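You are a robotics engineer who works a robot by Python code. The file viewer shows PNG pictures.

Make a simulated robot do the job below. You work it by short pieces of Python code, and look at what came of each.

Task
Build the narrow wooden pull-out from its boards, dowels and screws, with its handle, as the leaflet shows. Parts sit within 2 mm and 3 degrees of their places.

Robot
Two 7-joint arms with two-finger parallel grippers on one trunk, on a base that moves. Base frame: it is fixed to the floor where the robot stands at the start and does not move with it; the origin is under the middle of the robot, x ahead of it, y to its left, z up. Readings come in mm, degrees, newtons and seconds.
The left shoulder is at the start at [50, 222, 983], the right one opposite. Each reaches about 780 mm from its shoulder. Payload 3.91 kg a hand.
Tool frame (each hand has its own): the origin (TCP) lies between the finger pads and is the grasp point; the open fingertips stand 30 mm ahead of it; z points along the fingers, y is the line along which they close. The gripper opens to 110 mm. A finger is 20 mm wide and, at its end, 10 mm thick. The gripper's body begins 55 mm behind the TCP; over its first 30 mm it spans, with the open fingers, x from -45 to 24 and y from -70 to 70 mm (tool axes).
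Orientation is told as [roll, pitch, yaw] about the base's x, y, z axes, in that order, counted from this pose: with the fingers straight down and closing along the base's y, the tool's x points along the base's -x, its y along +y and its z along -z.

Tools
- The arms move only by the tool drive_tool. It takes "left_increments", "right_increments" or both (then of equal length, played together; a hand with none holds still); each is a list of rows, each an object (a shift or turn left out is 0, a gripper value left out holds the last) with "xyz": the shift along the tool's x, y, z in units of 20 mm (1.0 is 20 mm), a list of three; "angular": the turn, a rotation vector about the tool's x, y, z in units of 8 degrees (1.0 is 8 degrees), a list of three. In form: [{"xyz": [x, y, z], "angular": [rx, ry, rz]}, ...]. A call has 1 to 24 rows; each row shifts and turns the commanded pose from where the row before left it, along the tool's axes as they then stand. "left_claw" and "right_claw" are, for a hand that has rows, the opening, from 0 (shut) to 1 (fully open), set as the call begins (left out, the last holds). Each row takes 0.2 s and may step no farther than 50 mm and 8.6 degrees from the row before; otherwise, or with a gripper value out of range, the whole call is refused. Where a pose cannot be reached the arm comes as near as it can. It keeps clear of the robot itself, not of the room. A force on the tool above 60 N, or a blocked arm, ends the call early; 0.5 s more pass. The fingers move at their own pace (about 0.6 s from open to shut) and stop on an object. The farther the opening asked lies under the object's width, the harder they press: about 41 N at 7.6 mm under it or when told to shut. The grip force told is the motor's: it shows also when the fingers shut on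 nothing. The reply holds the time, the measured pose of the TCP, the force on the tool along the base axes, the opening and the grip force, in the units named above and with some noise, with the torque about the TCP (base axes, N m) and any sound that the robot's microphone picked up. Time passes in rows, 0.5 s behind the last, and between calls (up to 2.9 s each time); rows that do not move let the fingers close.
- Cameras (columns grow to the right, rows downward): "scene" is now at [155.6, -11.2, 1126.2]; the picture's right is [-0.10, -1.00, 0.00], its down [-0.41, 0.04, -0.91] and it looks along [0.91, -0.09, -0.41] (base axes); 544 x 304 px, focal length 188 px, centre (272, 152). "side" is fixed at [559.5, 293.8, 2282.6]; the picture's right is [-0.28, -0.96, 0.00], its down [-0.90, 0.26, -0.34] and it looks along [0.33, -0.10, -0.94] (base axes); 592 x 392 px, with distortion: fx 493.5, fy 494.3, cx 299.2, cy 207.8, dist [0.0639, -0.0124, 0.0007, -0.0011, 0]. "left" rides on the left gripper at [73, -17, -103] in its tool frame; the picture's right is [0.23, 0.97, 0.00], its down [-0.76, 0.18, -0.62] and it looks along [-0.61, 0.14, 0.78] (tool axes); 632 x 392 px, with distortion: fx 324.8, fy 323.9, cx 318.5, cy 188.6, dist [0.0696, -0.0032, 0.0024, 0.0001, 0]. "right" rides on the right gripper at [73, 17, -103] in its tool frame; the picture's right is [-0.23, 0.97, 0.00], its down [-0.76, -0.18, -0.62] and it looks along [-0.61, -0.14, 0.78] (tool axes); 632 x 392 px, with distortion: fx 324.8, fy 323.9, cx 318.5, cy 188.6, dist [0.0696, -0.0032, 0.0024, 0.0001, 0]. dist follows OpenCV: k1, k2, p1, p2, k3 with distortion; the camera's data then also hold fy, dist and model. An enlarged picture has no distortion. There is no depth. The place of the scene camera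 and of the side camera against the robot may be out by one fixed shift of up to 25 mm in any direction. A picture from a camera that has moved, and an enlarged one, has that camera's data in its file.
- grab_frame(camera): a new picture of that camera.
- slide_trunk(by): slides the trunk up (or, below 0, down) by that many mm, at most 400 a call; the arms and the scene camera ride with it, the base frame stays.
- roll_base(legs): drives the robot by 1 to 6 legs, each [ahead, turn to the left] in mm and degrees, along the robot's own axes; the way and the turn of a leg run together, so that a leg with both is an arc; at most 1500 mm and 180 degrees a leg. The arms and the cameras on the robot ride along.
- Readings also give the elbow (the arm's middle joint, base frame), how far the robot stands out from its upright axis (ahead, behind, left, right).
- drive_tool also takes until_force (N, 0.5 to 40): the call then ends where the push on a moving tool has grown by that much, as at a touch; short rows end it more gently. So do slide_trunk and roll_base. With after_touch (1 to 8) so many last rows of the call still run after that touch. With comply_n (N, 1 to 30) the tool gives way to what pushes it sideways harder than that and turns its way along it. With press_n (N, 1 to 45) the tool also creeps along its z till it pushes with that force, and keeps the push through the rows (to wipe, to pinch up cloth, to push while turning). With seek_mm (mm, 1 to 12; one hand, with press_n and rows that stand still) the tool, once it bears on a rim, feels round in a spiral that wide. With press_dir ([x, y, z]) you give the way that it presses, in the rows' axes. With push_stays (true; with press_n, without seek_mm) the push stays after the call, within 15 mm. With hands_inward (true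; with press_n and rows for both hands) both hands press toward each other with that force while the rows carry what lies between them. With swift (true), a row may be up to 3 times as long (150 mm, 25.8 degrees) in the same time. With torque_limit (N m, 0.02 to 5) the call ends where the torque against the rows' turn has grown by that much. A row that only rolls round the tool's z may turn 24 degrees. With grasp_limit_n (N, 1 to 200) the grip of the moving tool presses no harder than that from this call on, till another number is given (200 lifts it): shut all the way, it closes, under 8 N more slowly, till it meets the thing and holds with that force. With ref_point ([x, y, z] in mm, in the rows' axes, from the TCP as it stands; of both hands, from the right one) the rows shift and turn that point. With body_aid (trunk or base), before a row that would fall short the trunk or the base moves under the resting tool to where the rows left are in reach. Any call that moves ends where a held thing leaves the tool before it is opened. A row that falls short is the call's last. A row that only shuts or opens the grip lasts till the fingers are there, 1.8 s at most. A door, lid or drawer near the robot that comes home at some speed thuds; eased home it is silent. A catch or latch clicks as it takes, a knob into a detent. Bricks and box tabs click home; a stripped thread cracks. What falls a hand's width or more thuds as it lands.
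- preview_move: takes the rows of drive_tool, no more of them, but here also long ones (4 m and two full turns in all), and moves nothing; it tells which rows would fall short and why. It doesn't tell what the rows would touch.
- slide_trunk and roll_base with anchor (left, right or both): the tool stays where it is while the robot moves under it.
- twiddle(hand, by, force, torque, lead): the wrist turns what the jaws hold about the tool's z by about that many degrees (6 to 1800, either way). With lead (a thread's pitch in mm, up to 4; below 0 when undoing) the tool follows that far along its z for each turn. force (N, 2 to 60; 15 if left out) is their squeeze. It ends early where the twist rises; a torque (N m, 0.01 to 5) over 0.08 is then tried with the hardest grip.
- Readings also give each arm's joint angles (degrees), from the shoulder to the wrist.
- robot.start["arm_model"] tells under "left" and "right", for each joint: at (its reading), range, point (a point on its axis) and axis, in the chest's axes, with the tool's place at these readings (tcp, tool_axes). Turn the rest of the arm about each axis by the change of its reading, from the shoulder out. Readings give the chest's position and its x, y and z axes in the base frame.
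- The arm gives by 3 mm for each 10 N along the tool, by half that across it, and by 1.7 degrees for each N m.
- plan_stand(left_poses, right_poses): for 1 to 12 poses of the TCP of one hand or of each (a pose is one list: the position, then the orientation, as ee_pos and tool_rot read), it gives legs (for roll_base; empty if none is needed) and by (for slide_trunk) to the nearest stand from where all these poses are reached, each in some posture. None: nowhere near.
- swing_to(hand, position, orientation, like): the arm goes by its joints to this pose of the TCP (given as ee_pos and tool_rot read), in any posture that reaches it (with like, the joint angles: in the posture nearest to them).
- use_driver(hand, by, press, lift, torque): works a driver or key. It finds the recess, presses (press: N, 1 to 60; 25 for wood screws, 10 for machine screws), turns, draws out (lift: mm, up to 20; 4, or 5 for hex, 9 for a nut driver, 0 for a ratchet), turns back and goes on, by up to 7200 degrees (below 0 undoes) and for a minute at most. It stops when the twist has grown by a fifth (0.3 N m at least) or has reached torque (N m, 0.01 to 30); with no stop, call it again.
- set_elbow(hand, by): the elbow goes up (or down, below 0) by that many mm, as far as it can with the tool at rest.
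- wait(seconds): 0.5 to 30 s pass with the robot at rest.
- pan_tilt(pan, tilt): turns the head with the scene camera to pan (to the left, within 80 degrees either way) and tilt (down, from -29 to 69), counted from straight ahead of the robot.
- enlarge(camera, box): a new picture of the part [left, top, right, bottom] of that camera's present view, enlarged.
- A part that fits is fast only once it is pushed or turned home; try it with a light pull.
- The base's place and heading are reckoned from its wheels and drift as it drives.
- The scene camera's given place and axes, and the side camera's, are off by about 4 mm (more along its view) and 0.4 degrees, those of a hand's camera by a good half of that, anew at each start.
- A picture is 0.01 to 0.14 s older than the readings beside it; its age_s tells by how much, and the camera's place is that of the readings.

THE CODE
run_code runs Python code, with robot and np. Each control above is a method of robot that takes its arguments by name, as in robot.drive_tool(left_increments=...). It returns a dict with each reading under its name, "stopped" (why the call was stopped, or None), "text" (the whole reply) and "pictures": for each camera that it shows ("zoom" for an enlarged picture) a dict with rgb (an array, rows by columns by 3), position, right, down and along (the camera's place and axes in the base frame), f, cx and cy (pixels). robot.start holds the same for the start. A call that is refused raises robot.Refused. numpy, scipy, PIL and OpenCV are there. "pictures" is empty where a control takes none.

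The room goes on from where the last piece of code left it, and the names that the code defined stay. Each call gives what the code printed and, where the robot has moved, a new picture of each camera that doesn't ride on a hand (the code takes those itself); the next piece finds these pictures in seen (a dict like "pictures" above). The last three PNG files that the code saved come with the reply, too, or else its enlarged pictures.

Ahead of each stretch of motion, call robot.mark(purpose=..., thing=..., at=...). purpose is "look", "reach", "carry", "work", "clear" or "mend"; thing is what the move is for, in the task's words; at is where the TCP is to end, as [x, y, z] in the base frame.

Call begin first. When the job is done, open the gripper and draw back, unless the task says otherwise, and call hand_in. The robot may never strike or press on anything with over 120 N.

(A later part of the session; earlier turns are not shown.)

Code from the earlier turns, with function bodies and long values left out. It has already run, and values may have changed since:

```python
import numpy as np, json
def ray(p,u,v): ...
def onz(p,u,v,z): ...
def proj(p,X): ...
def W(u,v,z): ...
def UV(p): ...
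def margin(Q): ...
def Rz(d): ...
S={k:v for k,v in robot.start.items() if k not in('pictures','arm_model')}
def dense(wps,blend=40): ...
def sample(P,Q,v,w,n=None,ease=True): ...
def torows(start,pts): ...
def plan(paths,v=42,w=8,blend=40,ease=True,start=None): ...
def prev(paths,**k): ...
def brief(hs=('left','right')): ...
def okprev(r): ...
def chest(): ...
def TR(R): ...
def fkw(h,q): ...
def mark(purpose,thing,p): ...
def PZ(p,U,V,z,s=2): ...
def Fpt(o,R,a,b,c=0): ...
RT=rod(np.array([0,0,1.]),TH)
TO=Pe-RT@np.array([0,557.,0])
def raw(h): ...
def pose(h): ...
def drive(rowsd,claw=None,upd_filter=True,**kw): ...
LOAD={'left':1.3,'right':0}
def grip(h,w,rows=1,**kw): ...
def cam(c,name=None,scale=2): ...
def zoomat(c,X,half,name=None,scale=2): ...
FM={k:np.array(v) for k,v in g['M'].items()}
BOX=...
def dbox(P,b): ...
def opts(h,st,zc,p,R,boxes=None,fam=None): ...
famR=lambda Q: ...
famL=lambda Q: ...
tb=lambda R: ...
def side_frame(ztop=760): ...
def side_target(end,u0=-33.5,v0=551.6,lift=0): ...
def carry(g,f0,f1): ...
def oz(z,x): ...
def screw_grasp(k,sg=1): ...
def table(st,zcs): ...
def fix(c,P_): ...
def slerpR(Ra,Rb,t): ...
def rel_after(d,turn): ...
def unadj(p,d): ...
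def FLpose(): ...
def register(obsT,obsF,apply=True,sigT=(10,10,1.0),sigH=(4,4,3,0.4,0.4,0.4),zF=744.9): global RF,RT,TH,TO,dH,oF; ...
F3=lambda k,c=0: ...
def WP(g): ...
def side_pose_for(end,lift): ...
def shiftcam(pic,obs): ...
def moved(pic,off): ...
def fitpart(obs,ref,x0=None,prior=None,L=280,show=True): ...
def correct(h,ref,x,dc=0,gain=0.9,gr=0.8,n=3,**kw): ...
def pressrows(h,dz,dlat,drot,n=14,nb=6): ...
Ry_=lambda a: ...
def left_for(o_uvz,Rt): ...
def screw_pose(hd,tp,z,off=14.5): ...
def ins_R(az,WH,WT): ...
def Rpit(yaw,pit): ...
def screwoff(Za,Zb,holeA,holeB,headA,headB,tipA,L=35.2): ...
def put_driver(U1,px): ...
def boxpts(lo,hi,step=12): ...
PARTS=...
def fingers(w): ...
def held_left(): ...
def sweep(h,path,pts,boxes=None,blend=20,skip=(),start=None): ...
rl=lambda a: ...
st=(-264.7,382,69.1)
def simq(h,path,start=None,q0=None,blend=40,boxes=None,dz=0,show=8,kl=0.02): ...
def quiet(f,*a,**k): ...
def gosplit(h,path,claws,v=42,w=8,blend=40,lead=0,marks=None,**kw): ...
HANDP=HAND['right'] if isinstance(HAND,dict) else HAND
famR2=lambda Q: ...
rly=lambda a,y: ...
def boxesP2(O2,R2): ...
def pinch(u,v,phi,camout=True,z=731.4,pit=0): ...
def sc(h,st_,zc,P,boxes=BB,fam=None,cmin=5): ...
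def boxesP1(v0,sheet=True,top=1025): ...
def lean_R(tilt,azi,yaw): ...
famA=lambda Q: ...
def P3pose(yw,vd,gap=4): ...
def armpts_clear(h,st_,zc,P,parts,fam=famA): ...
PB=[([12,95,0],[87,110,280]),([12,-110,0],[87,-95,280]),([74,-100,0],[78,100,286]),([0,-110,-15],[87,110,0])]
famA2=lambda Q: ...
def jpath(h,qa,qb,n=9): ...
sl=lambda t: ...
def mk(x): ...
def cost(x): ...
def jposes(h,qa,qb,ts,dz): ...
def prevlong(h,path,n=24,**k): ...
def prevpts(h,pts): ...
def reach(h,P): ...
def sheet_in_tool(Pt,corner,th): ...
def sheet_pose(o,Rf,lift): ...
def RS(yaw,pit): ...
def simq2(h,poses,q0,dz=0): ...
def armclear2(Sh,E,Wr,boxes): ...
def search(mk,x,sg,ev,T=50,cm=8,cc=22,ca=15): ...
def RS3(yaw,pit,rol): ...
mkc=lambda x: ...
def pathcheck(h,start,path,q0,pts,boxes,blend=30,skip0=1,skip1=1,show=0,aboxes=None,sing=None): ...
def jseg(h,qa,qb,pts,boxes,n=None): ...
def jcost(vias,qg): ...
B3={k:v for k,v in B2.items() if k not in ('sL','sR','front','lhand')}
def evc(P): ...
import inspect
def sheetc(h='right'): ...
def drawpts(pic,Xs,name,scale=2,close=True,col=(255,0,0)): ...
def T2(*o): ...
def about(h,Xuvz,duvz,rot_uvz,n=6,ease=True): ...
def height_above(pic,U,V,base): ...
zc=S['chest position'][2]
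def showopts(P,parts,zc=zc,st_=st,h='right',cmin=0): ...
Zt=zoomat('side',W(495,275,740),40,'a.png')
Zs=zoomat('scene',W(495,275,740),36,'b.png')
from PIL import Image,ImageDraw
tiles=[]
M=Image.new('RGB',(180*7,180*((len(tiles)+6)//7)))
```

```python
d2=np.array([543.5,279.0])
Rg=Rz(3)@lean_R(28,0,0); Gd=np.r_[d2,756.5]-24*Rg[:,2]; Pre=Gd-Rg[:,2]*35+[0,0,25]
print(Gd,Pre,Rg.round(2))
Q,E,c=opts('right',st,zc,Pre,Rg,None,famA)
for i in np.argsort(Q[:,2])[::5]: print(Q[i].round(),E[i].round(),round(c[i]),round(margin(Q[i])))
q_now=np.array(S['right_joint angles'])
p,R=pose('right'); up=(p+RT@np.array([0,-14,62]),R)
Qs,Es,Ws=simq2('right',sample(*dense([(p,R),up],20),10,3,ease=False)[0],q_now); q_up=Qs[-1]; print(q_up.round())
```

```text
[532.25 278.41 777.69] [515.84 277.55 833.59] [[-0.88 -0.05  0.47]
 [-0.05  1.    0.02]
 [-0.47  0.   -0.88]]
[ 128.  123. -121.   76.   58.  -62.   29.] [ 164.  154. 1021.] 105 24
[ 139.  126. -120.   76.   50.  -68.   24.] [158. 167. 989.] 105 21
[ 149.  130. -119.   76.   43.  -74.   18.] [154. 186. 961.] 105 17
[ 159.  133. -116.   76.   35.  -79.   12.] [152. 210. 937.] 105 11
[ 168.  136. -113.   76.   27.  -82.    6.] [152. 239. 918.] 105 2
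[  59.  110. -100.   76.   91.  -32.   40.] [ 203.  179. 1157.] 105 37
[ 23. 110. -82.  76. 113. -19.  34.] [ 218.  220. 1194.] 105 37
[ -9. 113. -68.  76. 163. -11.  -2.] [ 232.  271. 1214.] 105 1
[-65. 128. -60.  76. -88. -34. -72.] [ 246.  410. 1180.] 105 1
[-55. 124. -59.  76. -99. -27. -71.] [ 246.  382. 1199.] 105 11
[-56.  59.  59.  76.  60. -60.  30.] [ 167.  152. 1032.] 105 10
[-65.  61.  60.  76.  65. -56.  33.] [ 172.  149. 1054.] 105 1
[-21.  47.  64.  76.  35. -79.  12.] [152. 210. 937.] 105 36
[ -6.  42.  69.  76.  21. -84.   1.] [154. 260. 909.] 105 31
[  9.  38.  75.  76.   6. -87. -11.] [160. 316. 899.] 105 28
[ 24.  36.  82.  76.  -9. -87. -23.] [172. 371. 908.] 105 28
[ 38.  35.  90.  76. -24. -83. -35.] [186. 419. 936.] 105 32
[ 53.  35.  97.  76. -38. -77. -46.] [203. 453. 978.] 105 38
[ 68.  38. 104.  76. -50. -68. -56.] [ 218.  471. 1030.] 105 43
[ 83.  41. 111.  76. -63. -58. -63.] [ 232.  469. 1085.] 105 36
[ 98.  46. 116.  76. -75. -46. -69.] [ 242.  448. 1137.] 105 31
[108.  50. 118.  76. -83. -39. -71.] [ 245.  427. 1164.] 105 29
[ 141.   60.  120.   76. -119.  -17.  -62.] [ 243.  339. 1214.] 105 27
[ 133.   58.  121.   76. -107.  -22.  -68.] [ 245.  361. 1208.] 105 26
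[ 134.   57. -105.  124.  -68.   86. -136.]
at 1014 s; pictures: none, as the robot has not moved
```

```python
HP_r=np.r_[HANDP,fingers(24)]
def swingcheck(qa,qb,boxes,n=21,show=True,pts=None):
    pts=HP_r if pts is None else pts
    Sh=UV(chest()[0]+chest()[1]@np.array([50,-222.2,0])); cl={}; X0=UV(fkw('right',np.array(qa,float))[0]); X1=UV(fkw('right',np.array(qb,float))[0]); dev=0; Es=[];Ws=[]; zmin=1e9
    for i,t in enumerate(np.linspace(0,1,n)):
        q=np.array(qa)*(1-t)+np.array(qb)*t; x,Rr,P=fkw('right',q); X=(pts@Rr.T+x-TO)@RT
        for k,b in boxes.items(): cl[k]=min(cl.get(k,1e9),dbox(X,b).min())
        xt=UV(x); d=(X1-X0)/np.linalg.norm(X1-X0); dev=max(dev,np.linalg.norm(np.cross(xt-X0,d))); zmin=min(zmin,xt[2]); Es.append(UV(P[3])); Ws.append(UV(x-190*Rr[:,2]))
        if show and i%2==0: print('  ',xt.round(),(RT.T@Rr[:,2]).round(2),'E',Es[-1].round(),q.round())
    ca=armclear2(Sh,np.array(Es),np.array(Ws),{k:b for k,b in boxes.items() if k not in('head','trunk')})
    print({k:round(v) for k,v in cl.items() if v<80},'arm',round(ca),'dev',round(dev),'zmin',round(zmin))
B4=dict(B3); B4.update({k:v for k,v in boxesP1(742).items() if k in ('sL','sR','sh','front','lhand')})
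for qb in ([9,38,75,76,6,-87,-11],[38,35,90,76,-24,-83,-35],[68,38,104,76,-50,-68,-56]):
    swingcheck(q_up,qb,B4)
```

```text
[  38.  652. 1092.] [ 0.    0.24 -0.97] E [ 229.  393. 1239.] [ 134.   57. -105.  124.  -68.   86. -136.]
   [ -45.  693. 1150.] [-0.43  0.41 -0.8 ] E [ 233.  420. 1217.] [ 121.   55.  -87.  120.  -61.   68. -123.]
   [ -93.  712. 1247.] [-0.77  0.49 -0.41] E [ 235.  442. 1187.] [ 109.   53.  -69.  115.  -53.   51. -111.]
   [ -75.  715. 1363.] [-0.85  0.51  0.12] E [ 236.  458. 1152.] [ 96.  51. -51. 110. -46.  34. -98.]
   [  21.  706. 1457.] [-0.62  0.49  0.61] E [ 235.  465. 1113.] [ 84.  49. -33. 105. -39.  17. -86.]
   [ 180.  687. 1491.] [-0.14  0.45  0.88] E [ 232.  464. 1071.] [ 71.  47. -15. 100. -31.  -1. -73.]
   [ 359.  650. 1439.] [0.42 0.38 0.82] E [ 225.  453. 1028.] [ 59.  45.   3.  95. -24. -18. -61.]
   [ 508.  586. 1308.] [0.85 0.27 0.45] E [215. 432. 986.] [ 46.  44.  21.  91. -16. -35. -48.]
   [ 587.  495. 1133.] [ 0.99  0.13 -0.07] E [200. 402. 949.] [ 34.  42.  39.  86.  -9. -52. -36.]
   [584. 388. 962.] [ 0.82  0.02 -0.57] E [182. 364. 920.] [ 21.  40.  57.  81.  -1. -70. -23.]
   [516. 282. 835.] [ 0.48  0.02 -0.88] E [159. 319. 899.] [  9.  38.  75.  76.   6. -87. -11.]
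{'table': 74, 'shelf': 0, 'cloths': 65, 'sill': 0, 'head': 60, 'sR': 35, 'sh': 31} arm 85 dev 462 zmin 835
   [  38.  652. 1092.] [ 0.    0.24 -0.97] E [ 229.  393. 1239.] [ 134.   57. -105.  124.  -68.   86. -136.]
   [ -43.  696. 1174.] [-0.39  0.5  -0.77] E [ 230.  416. 1226.] [ 124.   54.  -85.  120.  -64.   69. -126.]
   [ -95.  701. 1294.] [-0.72  0.6  -0.36] E [ 231.  437. 1207.] [ 115.   52.  -66.  115.  -59.   52. -116.]
   [ -85.  668. 1428.] [-0.83  0.53  0.17] E [ 232.  454. 1184.] [ 105.   50.  -46.  110.  -55.   35. -106.]
   [   2.  609. 1541.] [-0.65  0.35  0.68] E [ 233.  466. 1155.] [ 95.  48. -27. 105. -51.  18. -96.]
   [ 156.  537. 1591.] [-0.21  0.12  0.97] E [ 232.  474. 1123.] [ 86.  46.  -7. 100. -46.   1. -85.]
   [ 338.  465. 1550.] [ 0.34 -0.09  0.94] E [ 229.  476. 1087.] [ 76.  44.  12.  95. -42. -16. -75.]
   [ 496.  400. 1417.] [ 0.79 -0.23  0.57] E [ 224.  471. 1048.] [ 67.  41.  32.  91. -37. -32. -65.]
   [ 586.  345. 1221.] [ 0.96 -0.27  0.01] E [ 215.  461. 1009.] [ 57.  39.  51.  86. -33. -49. -55.]
   [ 587.  302. 1011.] [ 0.82 -0.19 -0.53] E [202. 443. 971.] [ 48.  37.  71.  81. -28. -66. -45.]
   [514. 275. 834.] [ 0.47  0.01 -0.88] E [185. 420. 935.] [ 38.  35.  90.  76. -24. -83. -35.]
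{'table': 73, 'shelf': 0, 'sill': 0, 'head': 42, 'sR': 35, 'sh': 31} arm 84 dev 560 zmin 834
   [  38.  652. 1092.] [ 0.    0.24 -0.97] E [ 229.  393. 1239.] [ 134.   57. -105.  124.  -68.   86. -136.]
   [ -37.  695. 1198.] [-0.34  0.57 -0.75] E [ 229.  409. 1233.] [ 127.   55.  -84.  120.  -66.   70. -128.]
   [ -88.  682. 1336.] [-0.65  0.69 -0.32] E [ 229.  424. 1224.] [ 121.   53.  -63.  115.  -65.   55. -120.]
   [ -87.  612. 1478.] [-0.79  0.57  0.21] E [ 230.  437. 1212.] [ 114.   51.  -42.  110.  -63.   40. -112.]
   [ -16.  499. 1588.] [-0.69  0.26  0.67] E [ 231.  447. 1196.] [ 107.   49.  -21.  105.  -61.   24. -104.]
   [ 118.  371. 1630.] [-0.35 -0.13  0.93] E [ 233.  457. 1176.] [101.  47.  -0. 100. -59.   9. -96.]
   [ 285.  260. 1581.] [ 0.12 -0.48  0.87] E [ 234.  464. 1152.] [ 94.  45.  21.  95. -57.  -7. -88.]
   [ 440.  189. 1443.] [ 0.56 -0.66  0.51] E [ 234.  470. 1125.] [ 88.  44.  41.  91. -55. -22. -80.]
   [ 542.  171. 1242.] [ 0.79 -0.62 -0.03] E [ 231.  473. 1095.] [ 81.  42.  62.  86. -54. -37. -72.]
   [ 566.  205. 1024.] [ 0.74 -0.37 -0.56] E [ 226.  474. 1063.] [ 75.  40.  83.  81. -52. -53. -64.]
   [517. 278. 837.] [ 0.48  0.02 -0.88] E [ 218.  473. 1030.] [ 68.  38. 104.  76. -50. -68. -56.]
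{'table': 76, 'shelf': 0, 'cloths': 78, 'sill': 0, 'head': 35, 'sR': 35, 'sh': 31} arm 87 dev 639 zmin 837
at 1014 s; pictures: none, as the robot has not moved
```

```python
p,R=pose('right')
PreW=(W(*Pre),TR(Rg)); GdW=(W(*Gd),TR(Rg))
pathA=[up,(W(190,540,1090),slerpR(R,TR(Rg),0.35)),(W(440,330,930),slerpR(R,TR(Rg),0.9)),PreW]
m=pathcheck('right',(p,R),pathA,q_now,np.r_[HANDP,fingers(24)],B4,show=12,skip0=2,skip1=0); qA=m[4][-1]
o3,R3=P3pose(67,830); Ri=R3@lean_R(28,0,0); hole=o3+R3@np.array([54.35,0,0]); Pin=hole+[0,0,23.2]-24*Ri[:,2]
print(o3,hole,Pin)
pathB=[(W(500,285,860),TR(Rg)),(W(200,480,900),slerpR(TR(Rg),TR(Ri),0.5)),(W(-90,640,880),TR(Ri)),(W(*(Pin+R3@np.array([-40,0,50]))),TR(Ri)),(W(*(Pin+[0,0,8])),TR(Ri))]
m=pathcheck('right',GdW,pathB,qA,np.r_[HANDP,fingers(8)],B3,show=12,skip0=2,skip1=0)
print(prev({'right':pathA})['text'][:300])
```

```text
[  38.  661. 1051.] [ 129.   57. -108.  127.  -75.   80. -134.] E [ 233.  402. 1227.] 17
   [  65.  632. 1092.] [ 136.   63. -106.  127.  -70.   89. -134.] E [ 238.  364. 1224.] 17
   [ 117.  594. 1091.] [ 140.   75. -107.  130.  -74.   97. -132.] E [ 247.  313. 1186.] 14
   [ 170.  555. 1090.] [ 143.   87. -107.  131.  -80.  105. -132.] E [ 245.  271. 1142.] 10
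   [ 218.  516. 1072.] [ 127.   99.  -92.  131.  -87.  109. -135.] E [ 230.  228. 1102.] 6
   [ 263.  479. 1043.] [ 119.  110.  -88.  131.  -95.  105. -140.] E [ 202.  183. 1080.] 10
   [ 308.  441. 1015.] [ 117.  118.  -91.  127. -103.  100. -144.] E [ 175.  154. 1062.] 15
   [352. 404. 986.] [ 116.  124.  -94.  121. -110.   94. -147.] E [ 154.  136. 1052.] 21
   [397. 366. 957.] [ 116.  126.  -98.  112. -115.   87. -148.] E [ 143.  129. 1046.] 21
   [441. 330. 926.] [ 117.  127. -103.  102. -119.   80. -148.] E [ 142.  130. 1041.] 20
   [479. 303. 881.] [ 119.  125. -111.   90. -121.   70. -149.] E [ 149.  137. 1036.] 22
   [516. 278. 834.] [ 124.  122. -120.   75. -120.   60. -151.] E [ 165.  155. 1031.] 21
{'sill': 20, 'sR': 31, 'sh': 25} arm 43 margin 6 n 34
[-77.14 779.97 744.9 ] [-55.91 830.   744.9 ] [-60.31 819.63 789.29]
   [524. 280. 798.] [ 128.  120. -130.   69. -118.   54. -151.] E [ 174.  168. 1025.] 17
   [479. 299. 863.] [ 119.  126. -113.   90. -122.   67. -146.] E [ 146.  136. 1034.] 21
   [407. 346. 872.] [ 116.  132. -113.  110. -124.   71. -140.] E [ 120.  117. 1030.] 15
   [335. 393. 882.] [ 114.  134. -114.  126. -127.   75. -135.] E [ 110.  110. 1030.] 13
   [263. 439. 892.] [ 115.  131. -118.  140. -130.   79. -126.] E [ 121.  116. 1033.] 4
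   [190. 485. 899.] [ 117.  121. -127.  151. -134.   84. -113.] E [ 164.  149. 1044.] -7
   [114. 527. 894.] [ 118.   93. -140.  157. -139.   84.  -86.] E [ 239.  250. 1103.] -13
   [ 39. 569. 889.] [ 109.   56. -133.  156. -136.   84.  -58.] E [ 244.  429. 1162.] -12
   [-37. 611. 884.] [ 102.   32. -122.  149. -129.   85.  -50.] E [ 186.  541. 1164.] -5
   [-87. 671. 871.] [ 100.   21. -118.  135. -126.   81.  -56.] E [ 142.  585. 1157.] 9
   [-79. 754. 848.] [  97.   18. -118.  116. -125.   71.  -69.] E [ 133.  594. 1144.] 28
   [-60. 820. 797.] [  91.   14. -120.   97. -126.   62.  -78.] E [ 117.  606. 1111.] 27
{'sill': 28, 'trunk': 5} arm 21 margin -14 n 45
every row is in reach
at 1016 s; pictures: scene, side
```

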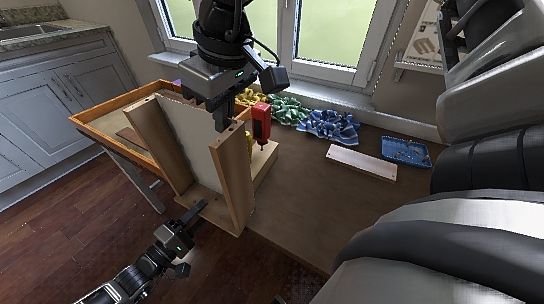

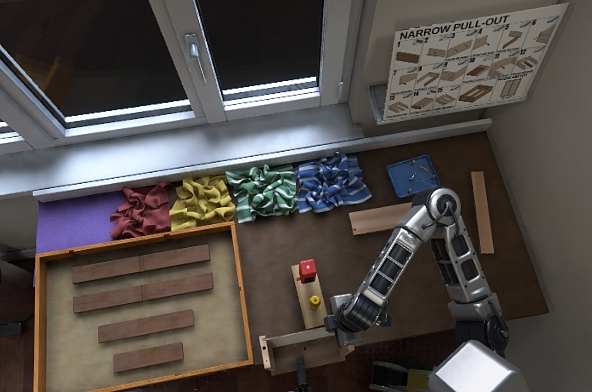

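```python
def Rl2(tilt,azi): return TR(Rz(azi)@lean_R(tilt,0,0))
# frame in P3 as boxes in its own axes: check with a transformed test
def clear_frame(poses,pts,o,Rf,extra=None):
    bx=dict(zip(['sL','sR','sheet','front'],PB)); out={}
    for p_,R_ in poses:
        X=((pts@R_.T+p_-TO)@RT-o)@Rf
        for k,b in bx.items(): out[k]=min(out.get(k,1e9),dbox(X,b).min())
    return {k:round(v,1) for k,v in out.items()}
from scipy.spatial import cKDTree
L3=left_for(o3,R3); print(UV(L3[0]),(RT.T@L3[1]).round(2))
HL=np.r_[HANDP*[1,-1,1],fingers(50.4)]@L3[1].T+L3[0]; tree=cKDTree(HL)
pathB=[(W(505,285,850),TR(Rg)),(W(260,500,880),Rl2(5,35)),(W(30,625,880),Rl2(5,60)),(W(-75,700,880),Rl2(20,67)),(W(*(Pin+R3@np.array([-25,0,40]))),TR(Ri)),(W(*(Pin+[0,0,12])),TR(Ri))]
m=pathcheck('right',GdW,pathB,qA,np.r_[HANDP,fingers(8)],B3,show=12,skip0=2,skip1=0)
poses=sample(*dense([GdW]+pathB+[(W(*(Pin-[0,0,11])),TR(Ri))],30),10,3,ease=False)[0]
print(clear_frame(poses,np.r_[HANDP,fingers(8)],o3,R3), 'to left hand',min(tree.query(np.r_[HANDP,fingers(16)]@R_.T+p_)[0].min() for p_,R_ in poses))
Qs,Es,Ws=simq2('right',poses,qA); Sh=UV(chest()[0]+chest()[1]@np.array([50,-222.2,0]))
print('arm-frame',armclear2((Sh-o3)@R3,(Es-o3)@R3,(Ws-o3)@R3,dict(enumerate(PB))))
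print(prev({'right':pathA+[GdW]+pathB})['text'][:400])
pl,Rl=pose('left')
pathL=[(pl+RT@np.array([-4,0,12]),Rl),(W(-80,775,728),slerpR(Rl,L3[1],0.35)),(L3[0]+[0,0,6],L3[1])]
simq('left',pathL,show=5,boxes={k:BOX[k] for k in ('table','big')})
BL={k:BOX[k] for k in ('table','block','yellow','big')}
sweep('left',pathL[1:],np.r_[held_left(),fingers(50)],BL,blend=30,start=pathL[0]); print(prev({'left':pathL})['text'][:200])
```

```text
[-96.88 792.34 718.83] [[ 0.89 -0.    0.45]
 [-0.45 -0.    0.89]
 [-0.   -1.   -0.  ]]
   [525. 280. 798.] [ 128.  119. -130.   69. -118.   54. -151.] E [ 174.  168. 1025.] 17
   [477. 309. 853.] [ 120.  124. -116.   88. -120.   67. -146.] E [ 155.  143. 1036.] 23
   [413. 366. 861.] [ 117.  123. -116.  102. -118.   76. -142.] E [ 156.  141. 1042.] 24
   [364. 409. 867.] [ 117.  120. -117.  110. -115.   81. -139.] E [ 166.  149. 1049.] 27
   [299. 465. 875.] [ 118.  113. -121.  118. -108.   86. -132.] E [ 193.  176. 1063.] 26
   [230. 516. 880.] [ 119.  101. -126.  125. -103.   84. -123.] E [ 224.  218. 1087.] 19
   [154. 558. 880.] [ 118.   86. -130.  133. -102.   78. -110.] E [ 249.  283. 1123.] 11
   [ 78. 599. 880.] [ 114.   65. -128.  135. -100.   71.  -97.] E [ 253.  383. 1163.] 9
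   [  4. 643. 880.] [ 109.   45. -123.  133. -102.   67.  -84.] E [ 220.  483. 1181.] 11
   [-48. 681. 880.] [ 106.   30. -119.  129. -109.   69.  -73.] E [ 177.  546. 1184.] 15
   [-72. 753. 852.] [ 101.   19. -120.  115. -118.   67.  -72.] E [ 134.  590. 1163.] 27
   [-60. 820. 801.] [  93.   13. -123.   97. -124.   60.  -77.] E [ 112.  609. 1124.] 24
{'yellow': 44, 'cloths': 37, 'sill': 29} arm 43 margin 9 n 43
{'sL': np.float64(35.0), 'sR': np.float64(31.5), 'sheet': np.float64(8.0), 'front': np.float64(2.2)} to left hand 12.672507446205016
arm-frame 31.046236207075367
every row is in reach
  [-36. 763. 722.] [  46.   15. -103.   60. -140.  -40.  -76.] E [-438.  727.  914.] clear 177 margin 24
  [-66. 771. 728.] [  33.   23.  -86.   74. -128.  -29. -100.] E [-492.  690.  883.] clear 204 margin 36
  [-84. 779. 727.] [  15.   20.  -65.   80. -116.  -25. -128.] E [-505.  616.  844.] clear 201 margin 43
  [-91. 786. 726.] [   4.    9.  -51.   79. -109.  -31. -149.] E [-474.  550.  823.] clear 172 margin 23
  [-97. 792. 725.] [   0.   -1.  -46.   74. -108.  -43. -157.] E [-434.  518.  821.] clear 135 margin 15
min clear 135 min margin 15
{'table': (np.float64(3.6), 0.89), 'block': (np.float64(0.1), 0.6), 'yellow': (np.float64(44.6), 0.51), 'big': (np.float64(18.0), 0.2)}
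every row is in reach
at 1018 s; pictures: scene, side
```

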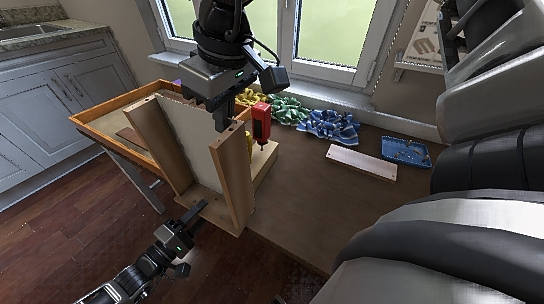

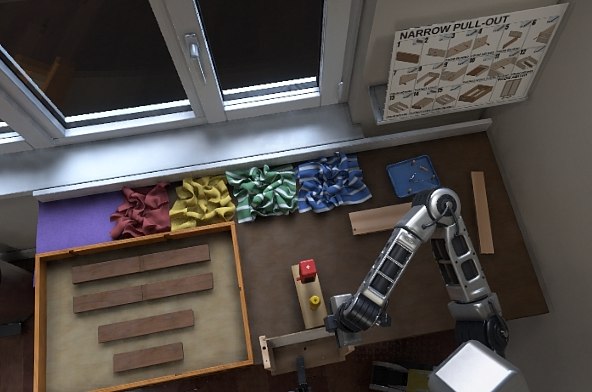

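```python
pl,Rl=pose('left')
pathL=[(pl+RT@np.array([-3,0,9]),Rl),(W(-85,768,727),slerpR(Rl,L3[1],0.22)),(W(-122,790,727),slerpR(Rl,L3[1],0.68)),(L3[0]+[0,0,6],L3[1])]
PARTS['sheet']=boxpts([74.8,-100,-5],[77.8,100,285.6]) if 'sheet' not in PARTS else PARTS['sheet']
sweep('left',pathL[1:],np.r_[held_left(),fingers(50)],BL,blend=30,start=pathL[0]); 
o=simq('left',pathL,show=5,boxes={k:BOX[k] for k in ('table','big')})
rR=plan({'right':pathA},v=48,w=8,blend=40)['right']; rL=plan({'left':pathL},v=30,w=5.5,blend=25)['left']; print(len(rR),len(rL))
print(prev({'left':pathL})['text'][:100])
```

```text
{'table': (np.float64(3.5), 0.0), 'block': (np.float64(18.3), 0.0), 'big': (np.float64(26.0), 0.16)}
  [-37. 763. 721.] [  46.   15. -103.   60. -140.  -40.  -76.] E [-439.  726.  913.] clear 178 margin 24
  [-84. 769. 727.] [  32.   26.  -86.   76. -128.  -30. -101.] E [-508.  689.  885.] clear 221 margin 36
  [-108.  782.  727.] [  15.   24.  -66.   83. -115.  -27. -127.] E [-526.  621.  850.] clear 225 margin 45
  [-115.  791.  726.] [   3.   14.  -53.   82. -106.  -32. -148.] E [-498.  557.  827.] clear 195 margin 24
  [-97. 792. 725.] [   1.    0.  -48.   74. -105.  -44. -158.] E [-437.  525.  821.] clear 135 margin 14
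min clear 135 min margin 14
17 14
every row is in reach
at 1020 s; pictures: scene, side
```

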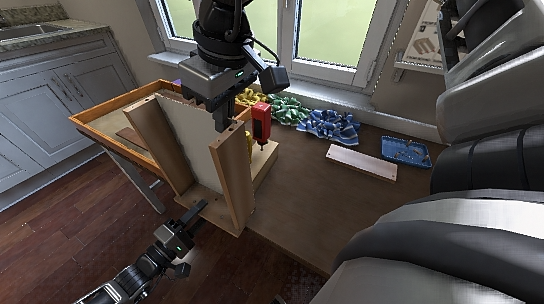

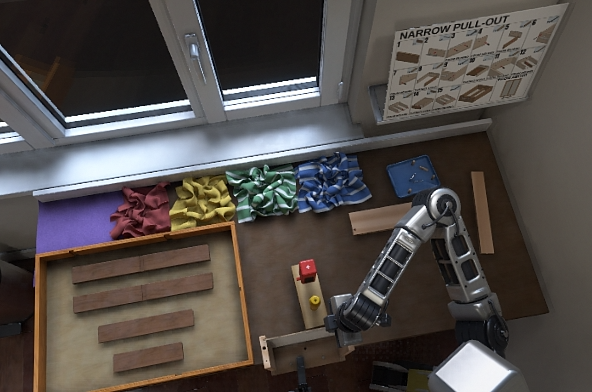

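```python
mark('clear','bottom sheet',up[0]); LOAD['right']=0
r=drive({'right':[{}]},{'right':22}); print(S['right_grip_width'])
p,R=pose('right'); up=(p+RT@np.array([0,-12,62]),R)
pathA=[up,(W(190,540,1085),slerpR(R,TR(Rg),0.35)),(W(440,330,930),slerpR(R,TR(Rg),0.9)),PreW]
L3s=(L3[0]+RT@np.array([-4,0,6]),L3[1]); pathL[-1]=L3s
rR=plan({'right':pathA},v=36,w=7,blend=40)['right']; rL=plan({'left':pathL},v=26,w=4.8,blend=25)['left']; print(len(rR),len(rL))
n=max(len(rR),len(rL)+6); assert n<=24
rR=rR+[{}]*(n-len(rR)); rL=[{}]*(n-len(rL))+rL
pv=robot.preview_move(right_increments=rR,left_increments=rL); print(pv['text'][:200]); assert okprev(pv)
mark('reach','dowel',GdW[0]); LOAD['left']=9.5
r=drive({'right':rR,'left':rL}); brief()
Hc=cam('right','a.png'); Z1=zoomat('side',W(-50,820,850),60,'b.png')
```

```text
21.6
22 16
every row is in reach
left: uvz [-99.94 791.28 725.34] z_ax [ 0.46  0.89 -0.01] x_ax [ 0.89 -0.46  0.01] F [ 0.68  0.26 -8.9 ] T [-0.37  0.39  0.03] w 50.4 g 40.6
    q [6.1, 5.3, -57.6, 75.6, -94.0, -50.2, -159.8] elbow [-451.52  554.56  824.  ]
right: uvz [517.56 277.21 831.14] z_ax [ 0.47  0.02 -0.88] x_ax [-0.88 -0.05 -0.47] F [ 0.25  0.62 -0.6 ] T [-0.01 -0.02  0.03] w 21.6 g 0.0
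    q [123.5, 121.1, -121.0, 74.2, -118.9, 59.1, -151.3] elbow [ 167.87  155.93 1031.8 ]
at 1027 s; pictures: scene, side, a.png, b.png
```

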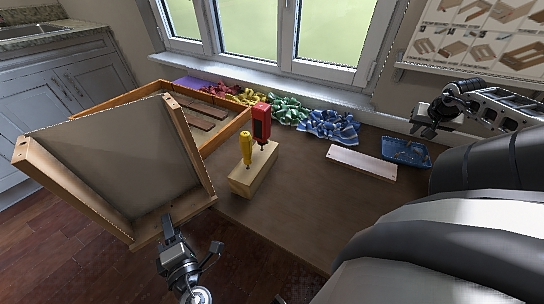

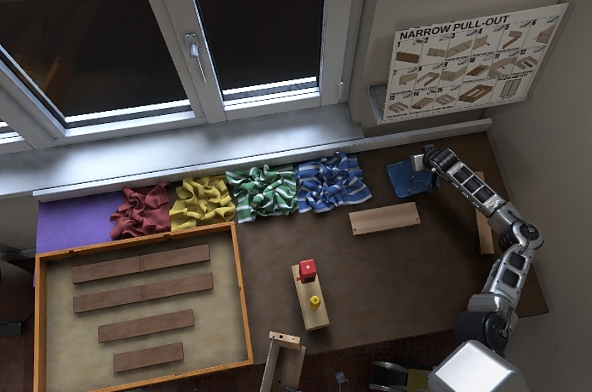

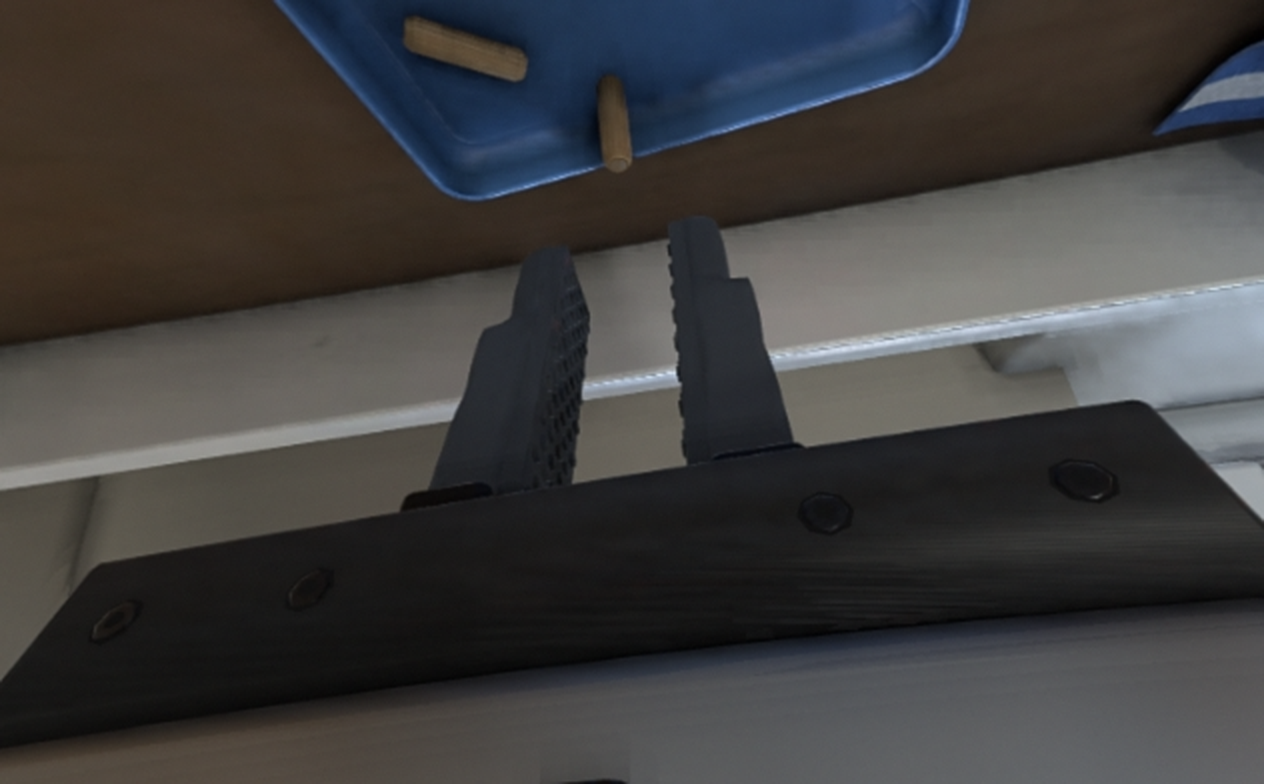

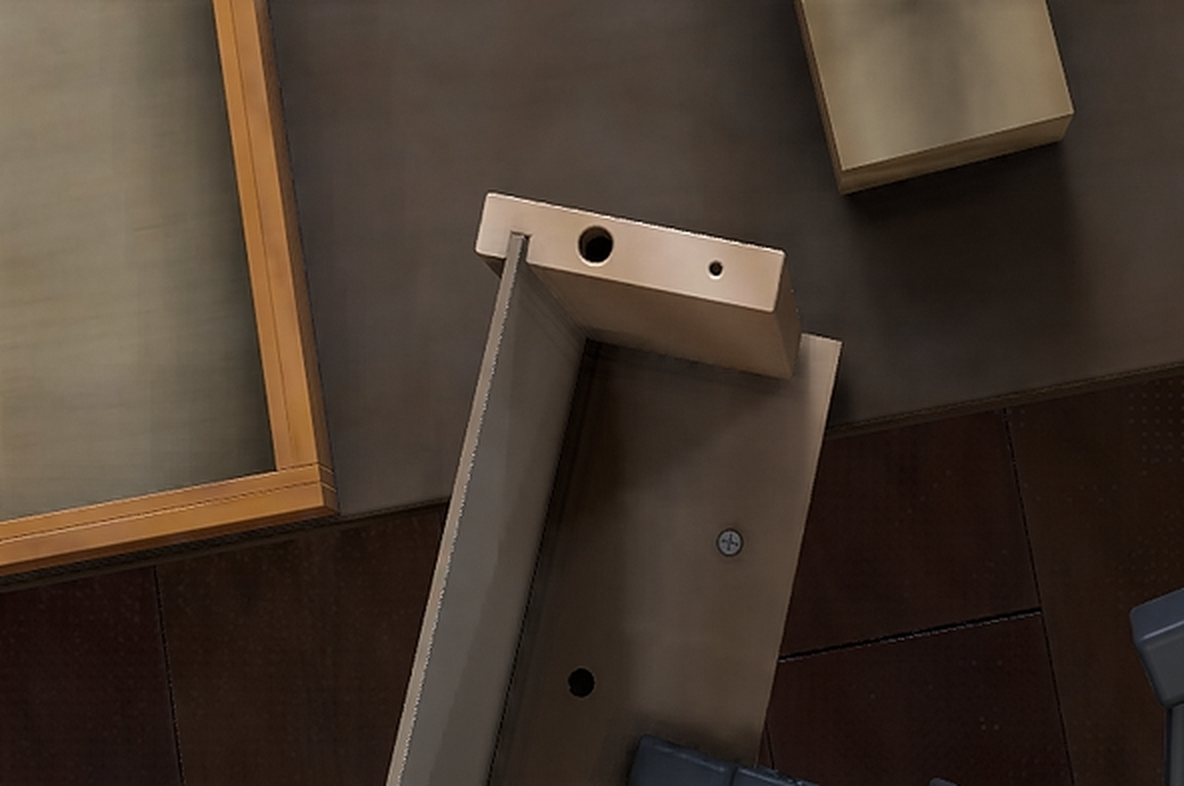

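```python
print('dowel top',PZ(Hc,619,161.5,763.3),'foot',PZ(Hc,610.5,86,733.3), T2((Hc,619,161.5),(Zt,545,159),(Zs,588,110)))
o_,R_=FLpose(); print(UV(o_),np.degrees(np.arctan2((RT.T@R_)[1,0],(RT.T@R_)[0,0])),(RT.T@R_)[:,2])
for k,(U,V),X in [('mid',(581,682),(0,54.35,0)),('hR',(729.5,542.5),(-48,FM['hR'][1],0)),('cR',(842,342),(-110,0,0)),('dR',(595.5,245.5),(-102.5,57.9,280)),('sR',(716,269),(-102.5,27.9,280))]:
    M=UV(Fpt(o_,R_,*X)); print(k,PZ(Z1,U,V,M[2]).round(1),'model',M.round(1))
print(PARTS['bar'].min(0),PARTS['bar'].max(0),FM)
Z2=zoomat('scene',Fpt(o_,R_,-20,40,0),45,'a.png'); Lc=cam('left','b.png')
```

```text
dowel top [541.75 278.01 763.3 ] foot [544.04 277.84 733.3 ] (array([543.68, 277.88, 762.18]), [0.48, 0.95, 1.05])
[-80.41 779.25 751.72] 66.67801442760054 [-0.01  0.02  1.  ]
mid [-60.5 828.1 751. ] model [-58.9 829.2 751. ]
hR [-29.8 779.  752. ] model [-28.1 779.5 752. ]
cR [ 20.5 736.5 753. ] model [ 20.6 735.7 753. ]
dR [  34.3  799.8 1032.1] model [  35.2  796.7 1032.1]
sR [  23.8  771.8 1032.5] model [  23.3  769.2 1032.5]
[ 15.  -68.  -51.5] [ 27.  68. -15.] {'TL': array([110.,   0.]), 'TR': array([-110.,    0.]), 'BL': array([110.  ,  86.91]), 'BR': array([-110.  ,   86.91]), 'sL': array([102.46,  27.91]), 'sR': array([-102.46,   27.91]), 'dL': array([102.46,  57.94]), 'dR': array([-102.46,   57.94]), 'hL': array([48.  , 20.92]), 'hR': array([-48.  ,  20.92]), 'mid': array([ 0.  , 54.35])}
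at 1029 s; pictures: a.png, b.png
```

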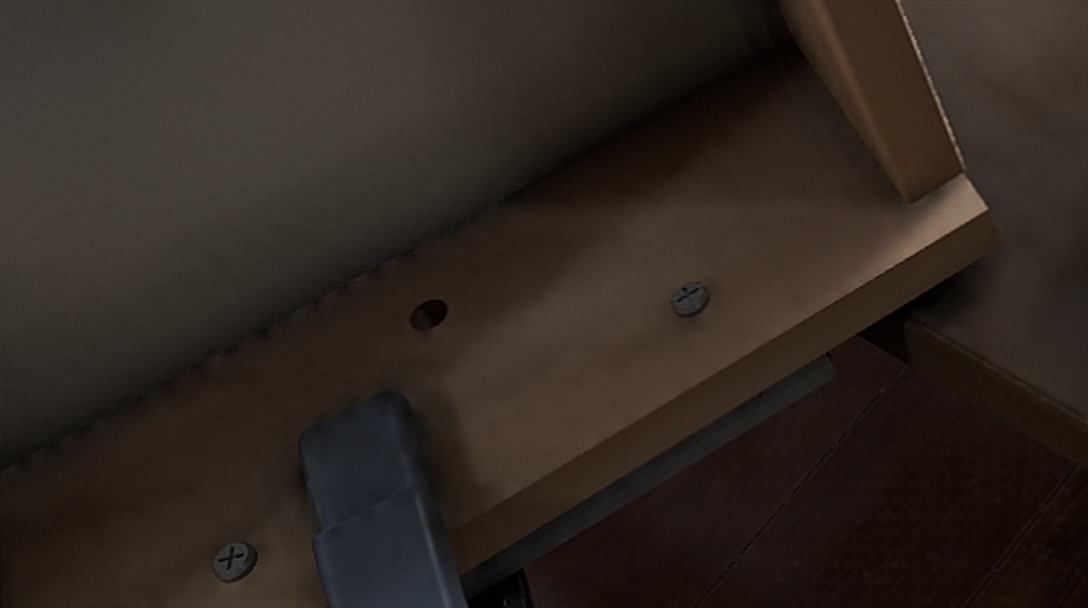

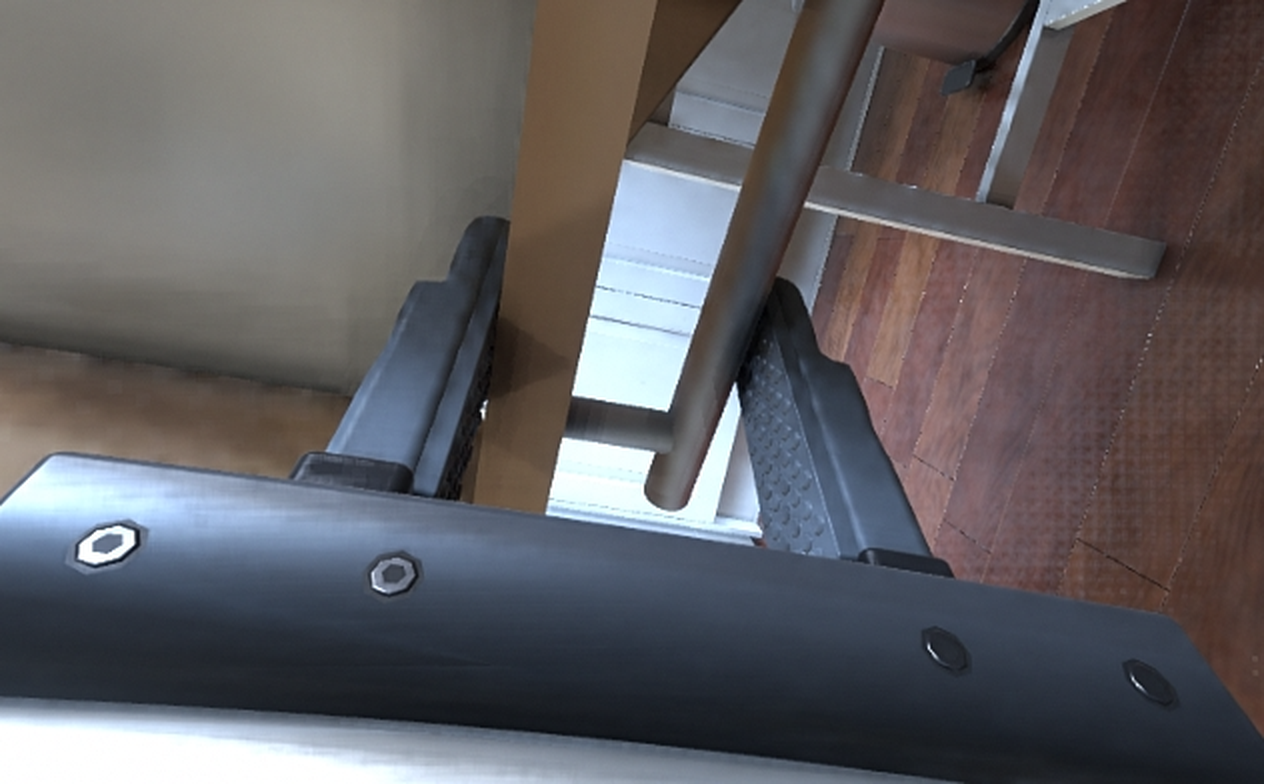

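```python
Gd=np.array([543.2,278.0,756.3])-24*Rg[:,2]; GdW=(W(*Gd),TR(Rg))
pl,Rl=pose('left')
rR=plan({'right':[GdW]},v=16,w=4)['right']; n=len(rR)
rL=torows((pl,Rl),[(pl+RT@np.array([4*min(1,k/(n-2)),0,-7.5*k/n]),Rl) for k in range(1,n+1)])
r=drive({'right':rR,'left':rL}); brief()
Hc=zoomat('right',W(543.2,278,752),90,'a.png'); Z1=zoomat('scene',W(543,278,752),22,'b.png')
```

```text
left: uvz [-95.7  791.72 719.46] z_ax [ 0.46  0.89 -0.01] x_ax [ 0.89 -0.46  0.01] F [ 0.86  0.48 -6.2 ] T [-0.21  0.09  0.08] w 50.4 g 40.9
    q [7.1, 4.3, -58.5, 72.5, -95.4, -51.2, -157.0] elbow [-443.06  556.43  826.2 ]
right: uvz [531.86 279.   777.58] z_ax [ 0.47  0.03 -0.88] x_ax [-0.88 -0.04 -0.47] F [-0.67 -0.36  0.1 ] T [-0.01 -0.    0.01] w 21.6 g 0.0
    q [132.7, 117.9, -136.5, 63.0, -116.0, 49.7, -153.0] elbow [ 180.41  178.35 1024.4 ]
at 1033 s; pictures: scene, side, a.png, b.png
```

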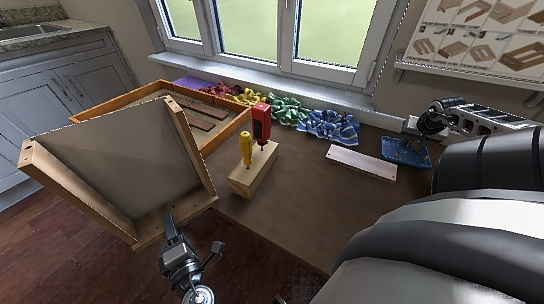

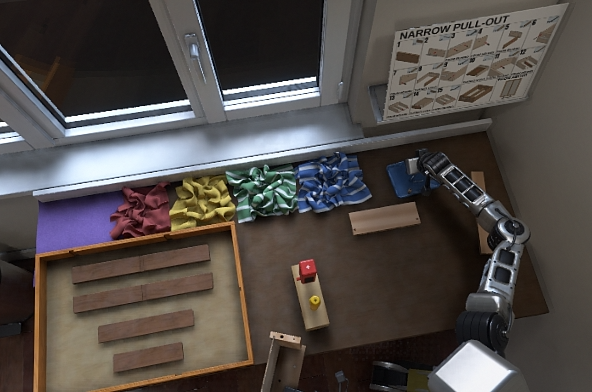

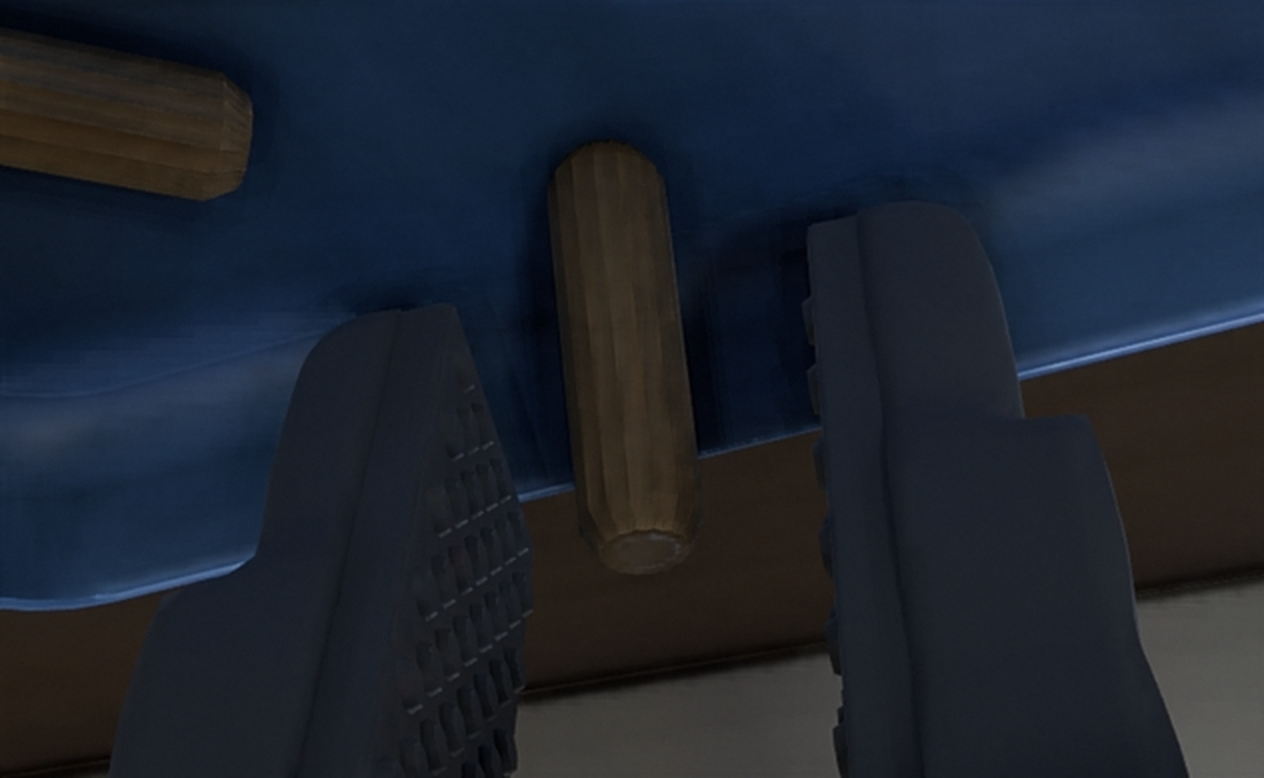

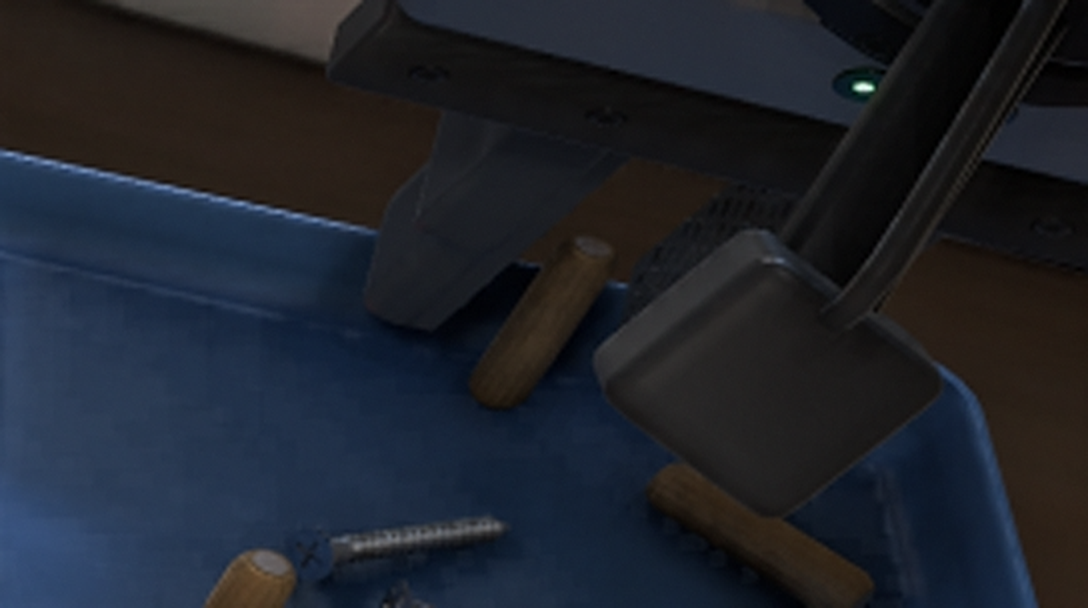

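```python
pr,Rr=raw('right'); p,R=pose('right')
top=onz(Hc,646/2,551/2,763.3); foot=onz(Hc,608/2,172/2,733.3)
print(UV(top),UV(foot),'tool',R.T@(top-p),R.T@(foot-p), 'raw-est',RT.T@(pr-p))
def intool(pic,U,V,y=0,h='right'):
    p,R=pose(h); o,d=ray(pic,U/2,V/2); o=R.T@(o-p); d=R.T@d; return o+d*(y-o[1])/d[1]
print(intool(Hc,455,306,-10.8),intool(Hc,810,226,10.8))
```

```text
[544.71 277.61 763.3 ] [544.82 277.87 733.3 ] tool [-4.63 -2.06 18.58] [ 9.28 -1.91 45.17] raw-est [ 0.45 -1.14 -1.18]
[ 10.55 -10.8   26.82] [ 2.17 10.8  45.37]
at 1033 s; pictures: none, as the robot has not moved
```

```python
drive({'right':[{'xyz':[0,-1.8/20,0]}]})
grip('right',0)
p,R=pose('right')
Hc=zoomat('right',W(544,278,752),90,'a.png')
print(intool(Hc,646,551))
```

```text
right width 5.9 grip 41.6 F [ 0.14 -0.49 -0.3 ] T [-0.01 -0.03  0.  ]
[-5.07  0.   17.64]
at 1037 s; pictures: scene, side, a.png
```

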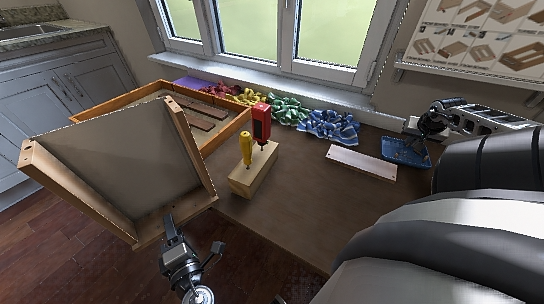

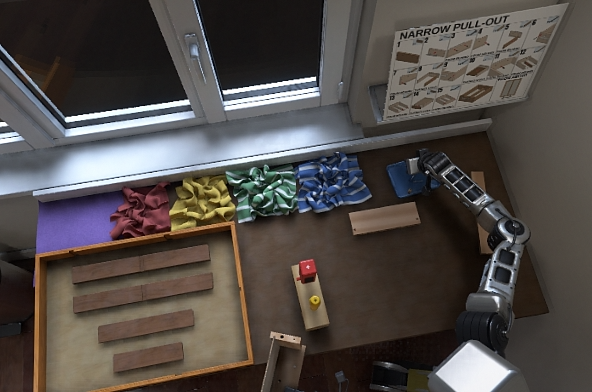

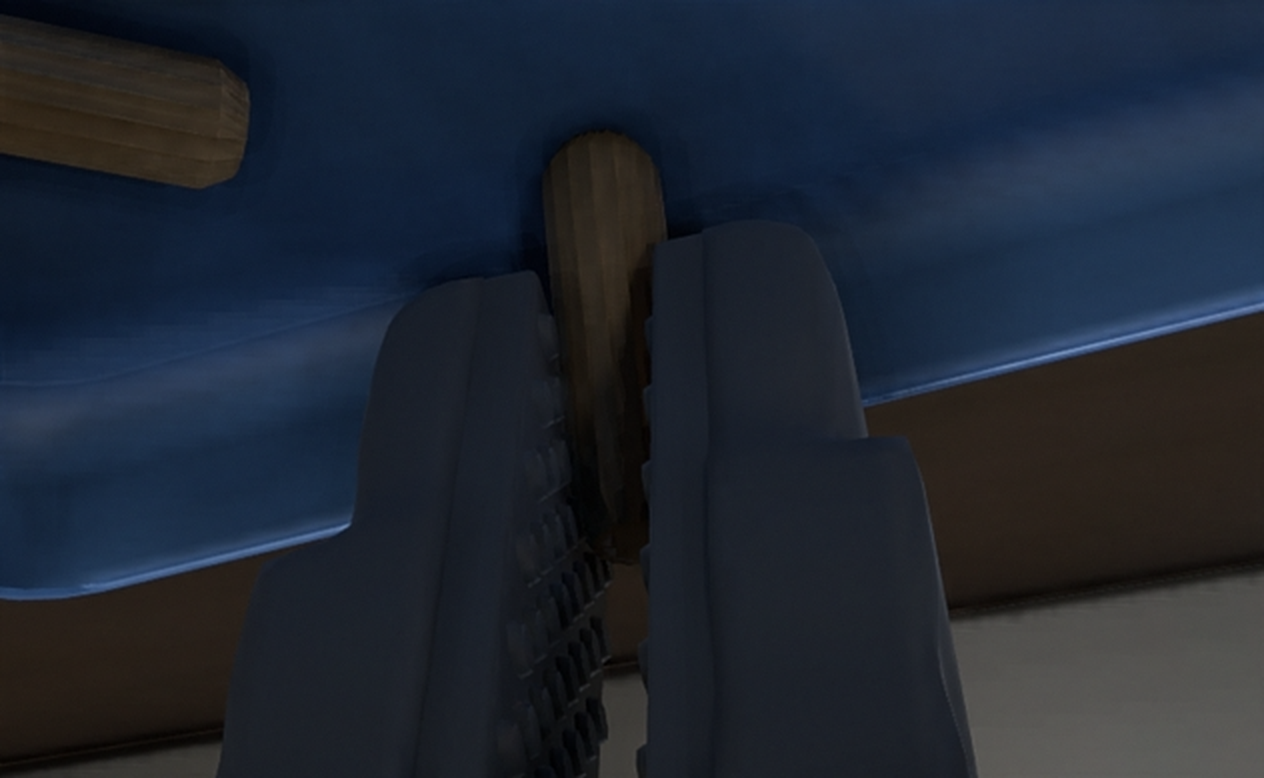

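```python
p,R=pose('right'); DA=R.T@np.array([0,0,-1.]); DT=R.T@(W(544.8,277.8,733.3)-p); print(DA,DT); DT[1]=0; DA[1]=0; DA/=np.linalg.norm(DA)
Z1=zoomat('side',W(-35,810,850),45,'a.png'); o_,R_=FLpose(); Z2=zoomat('scene',Fpt(o_,R_,-20,40,0),45,'b.png'); Z3=zoomat('scene',Fpt(o_,R_,-102,45,280),30,'c.png')
```

```text
[ 0.47 -0.    0.88] [ 8.98  0.08 44.77]
at 1039 s; pictures: a.png, b.png, c.png
```

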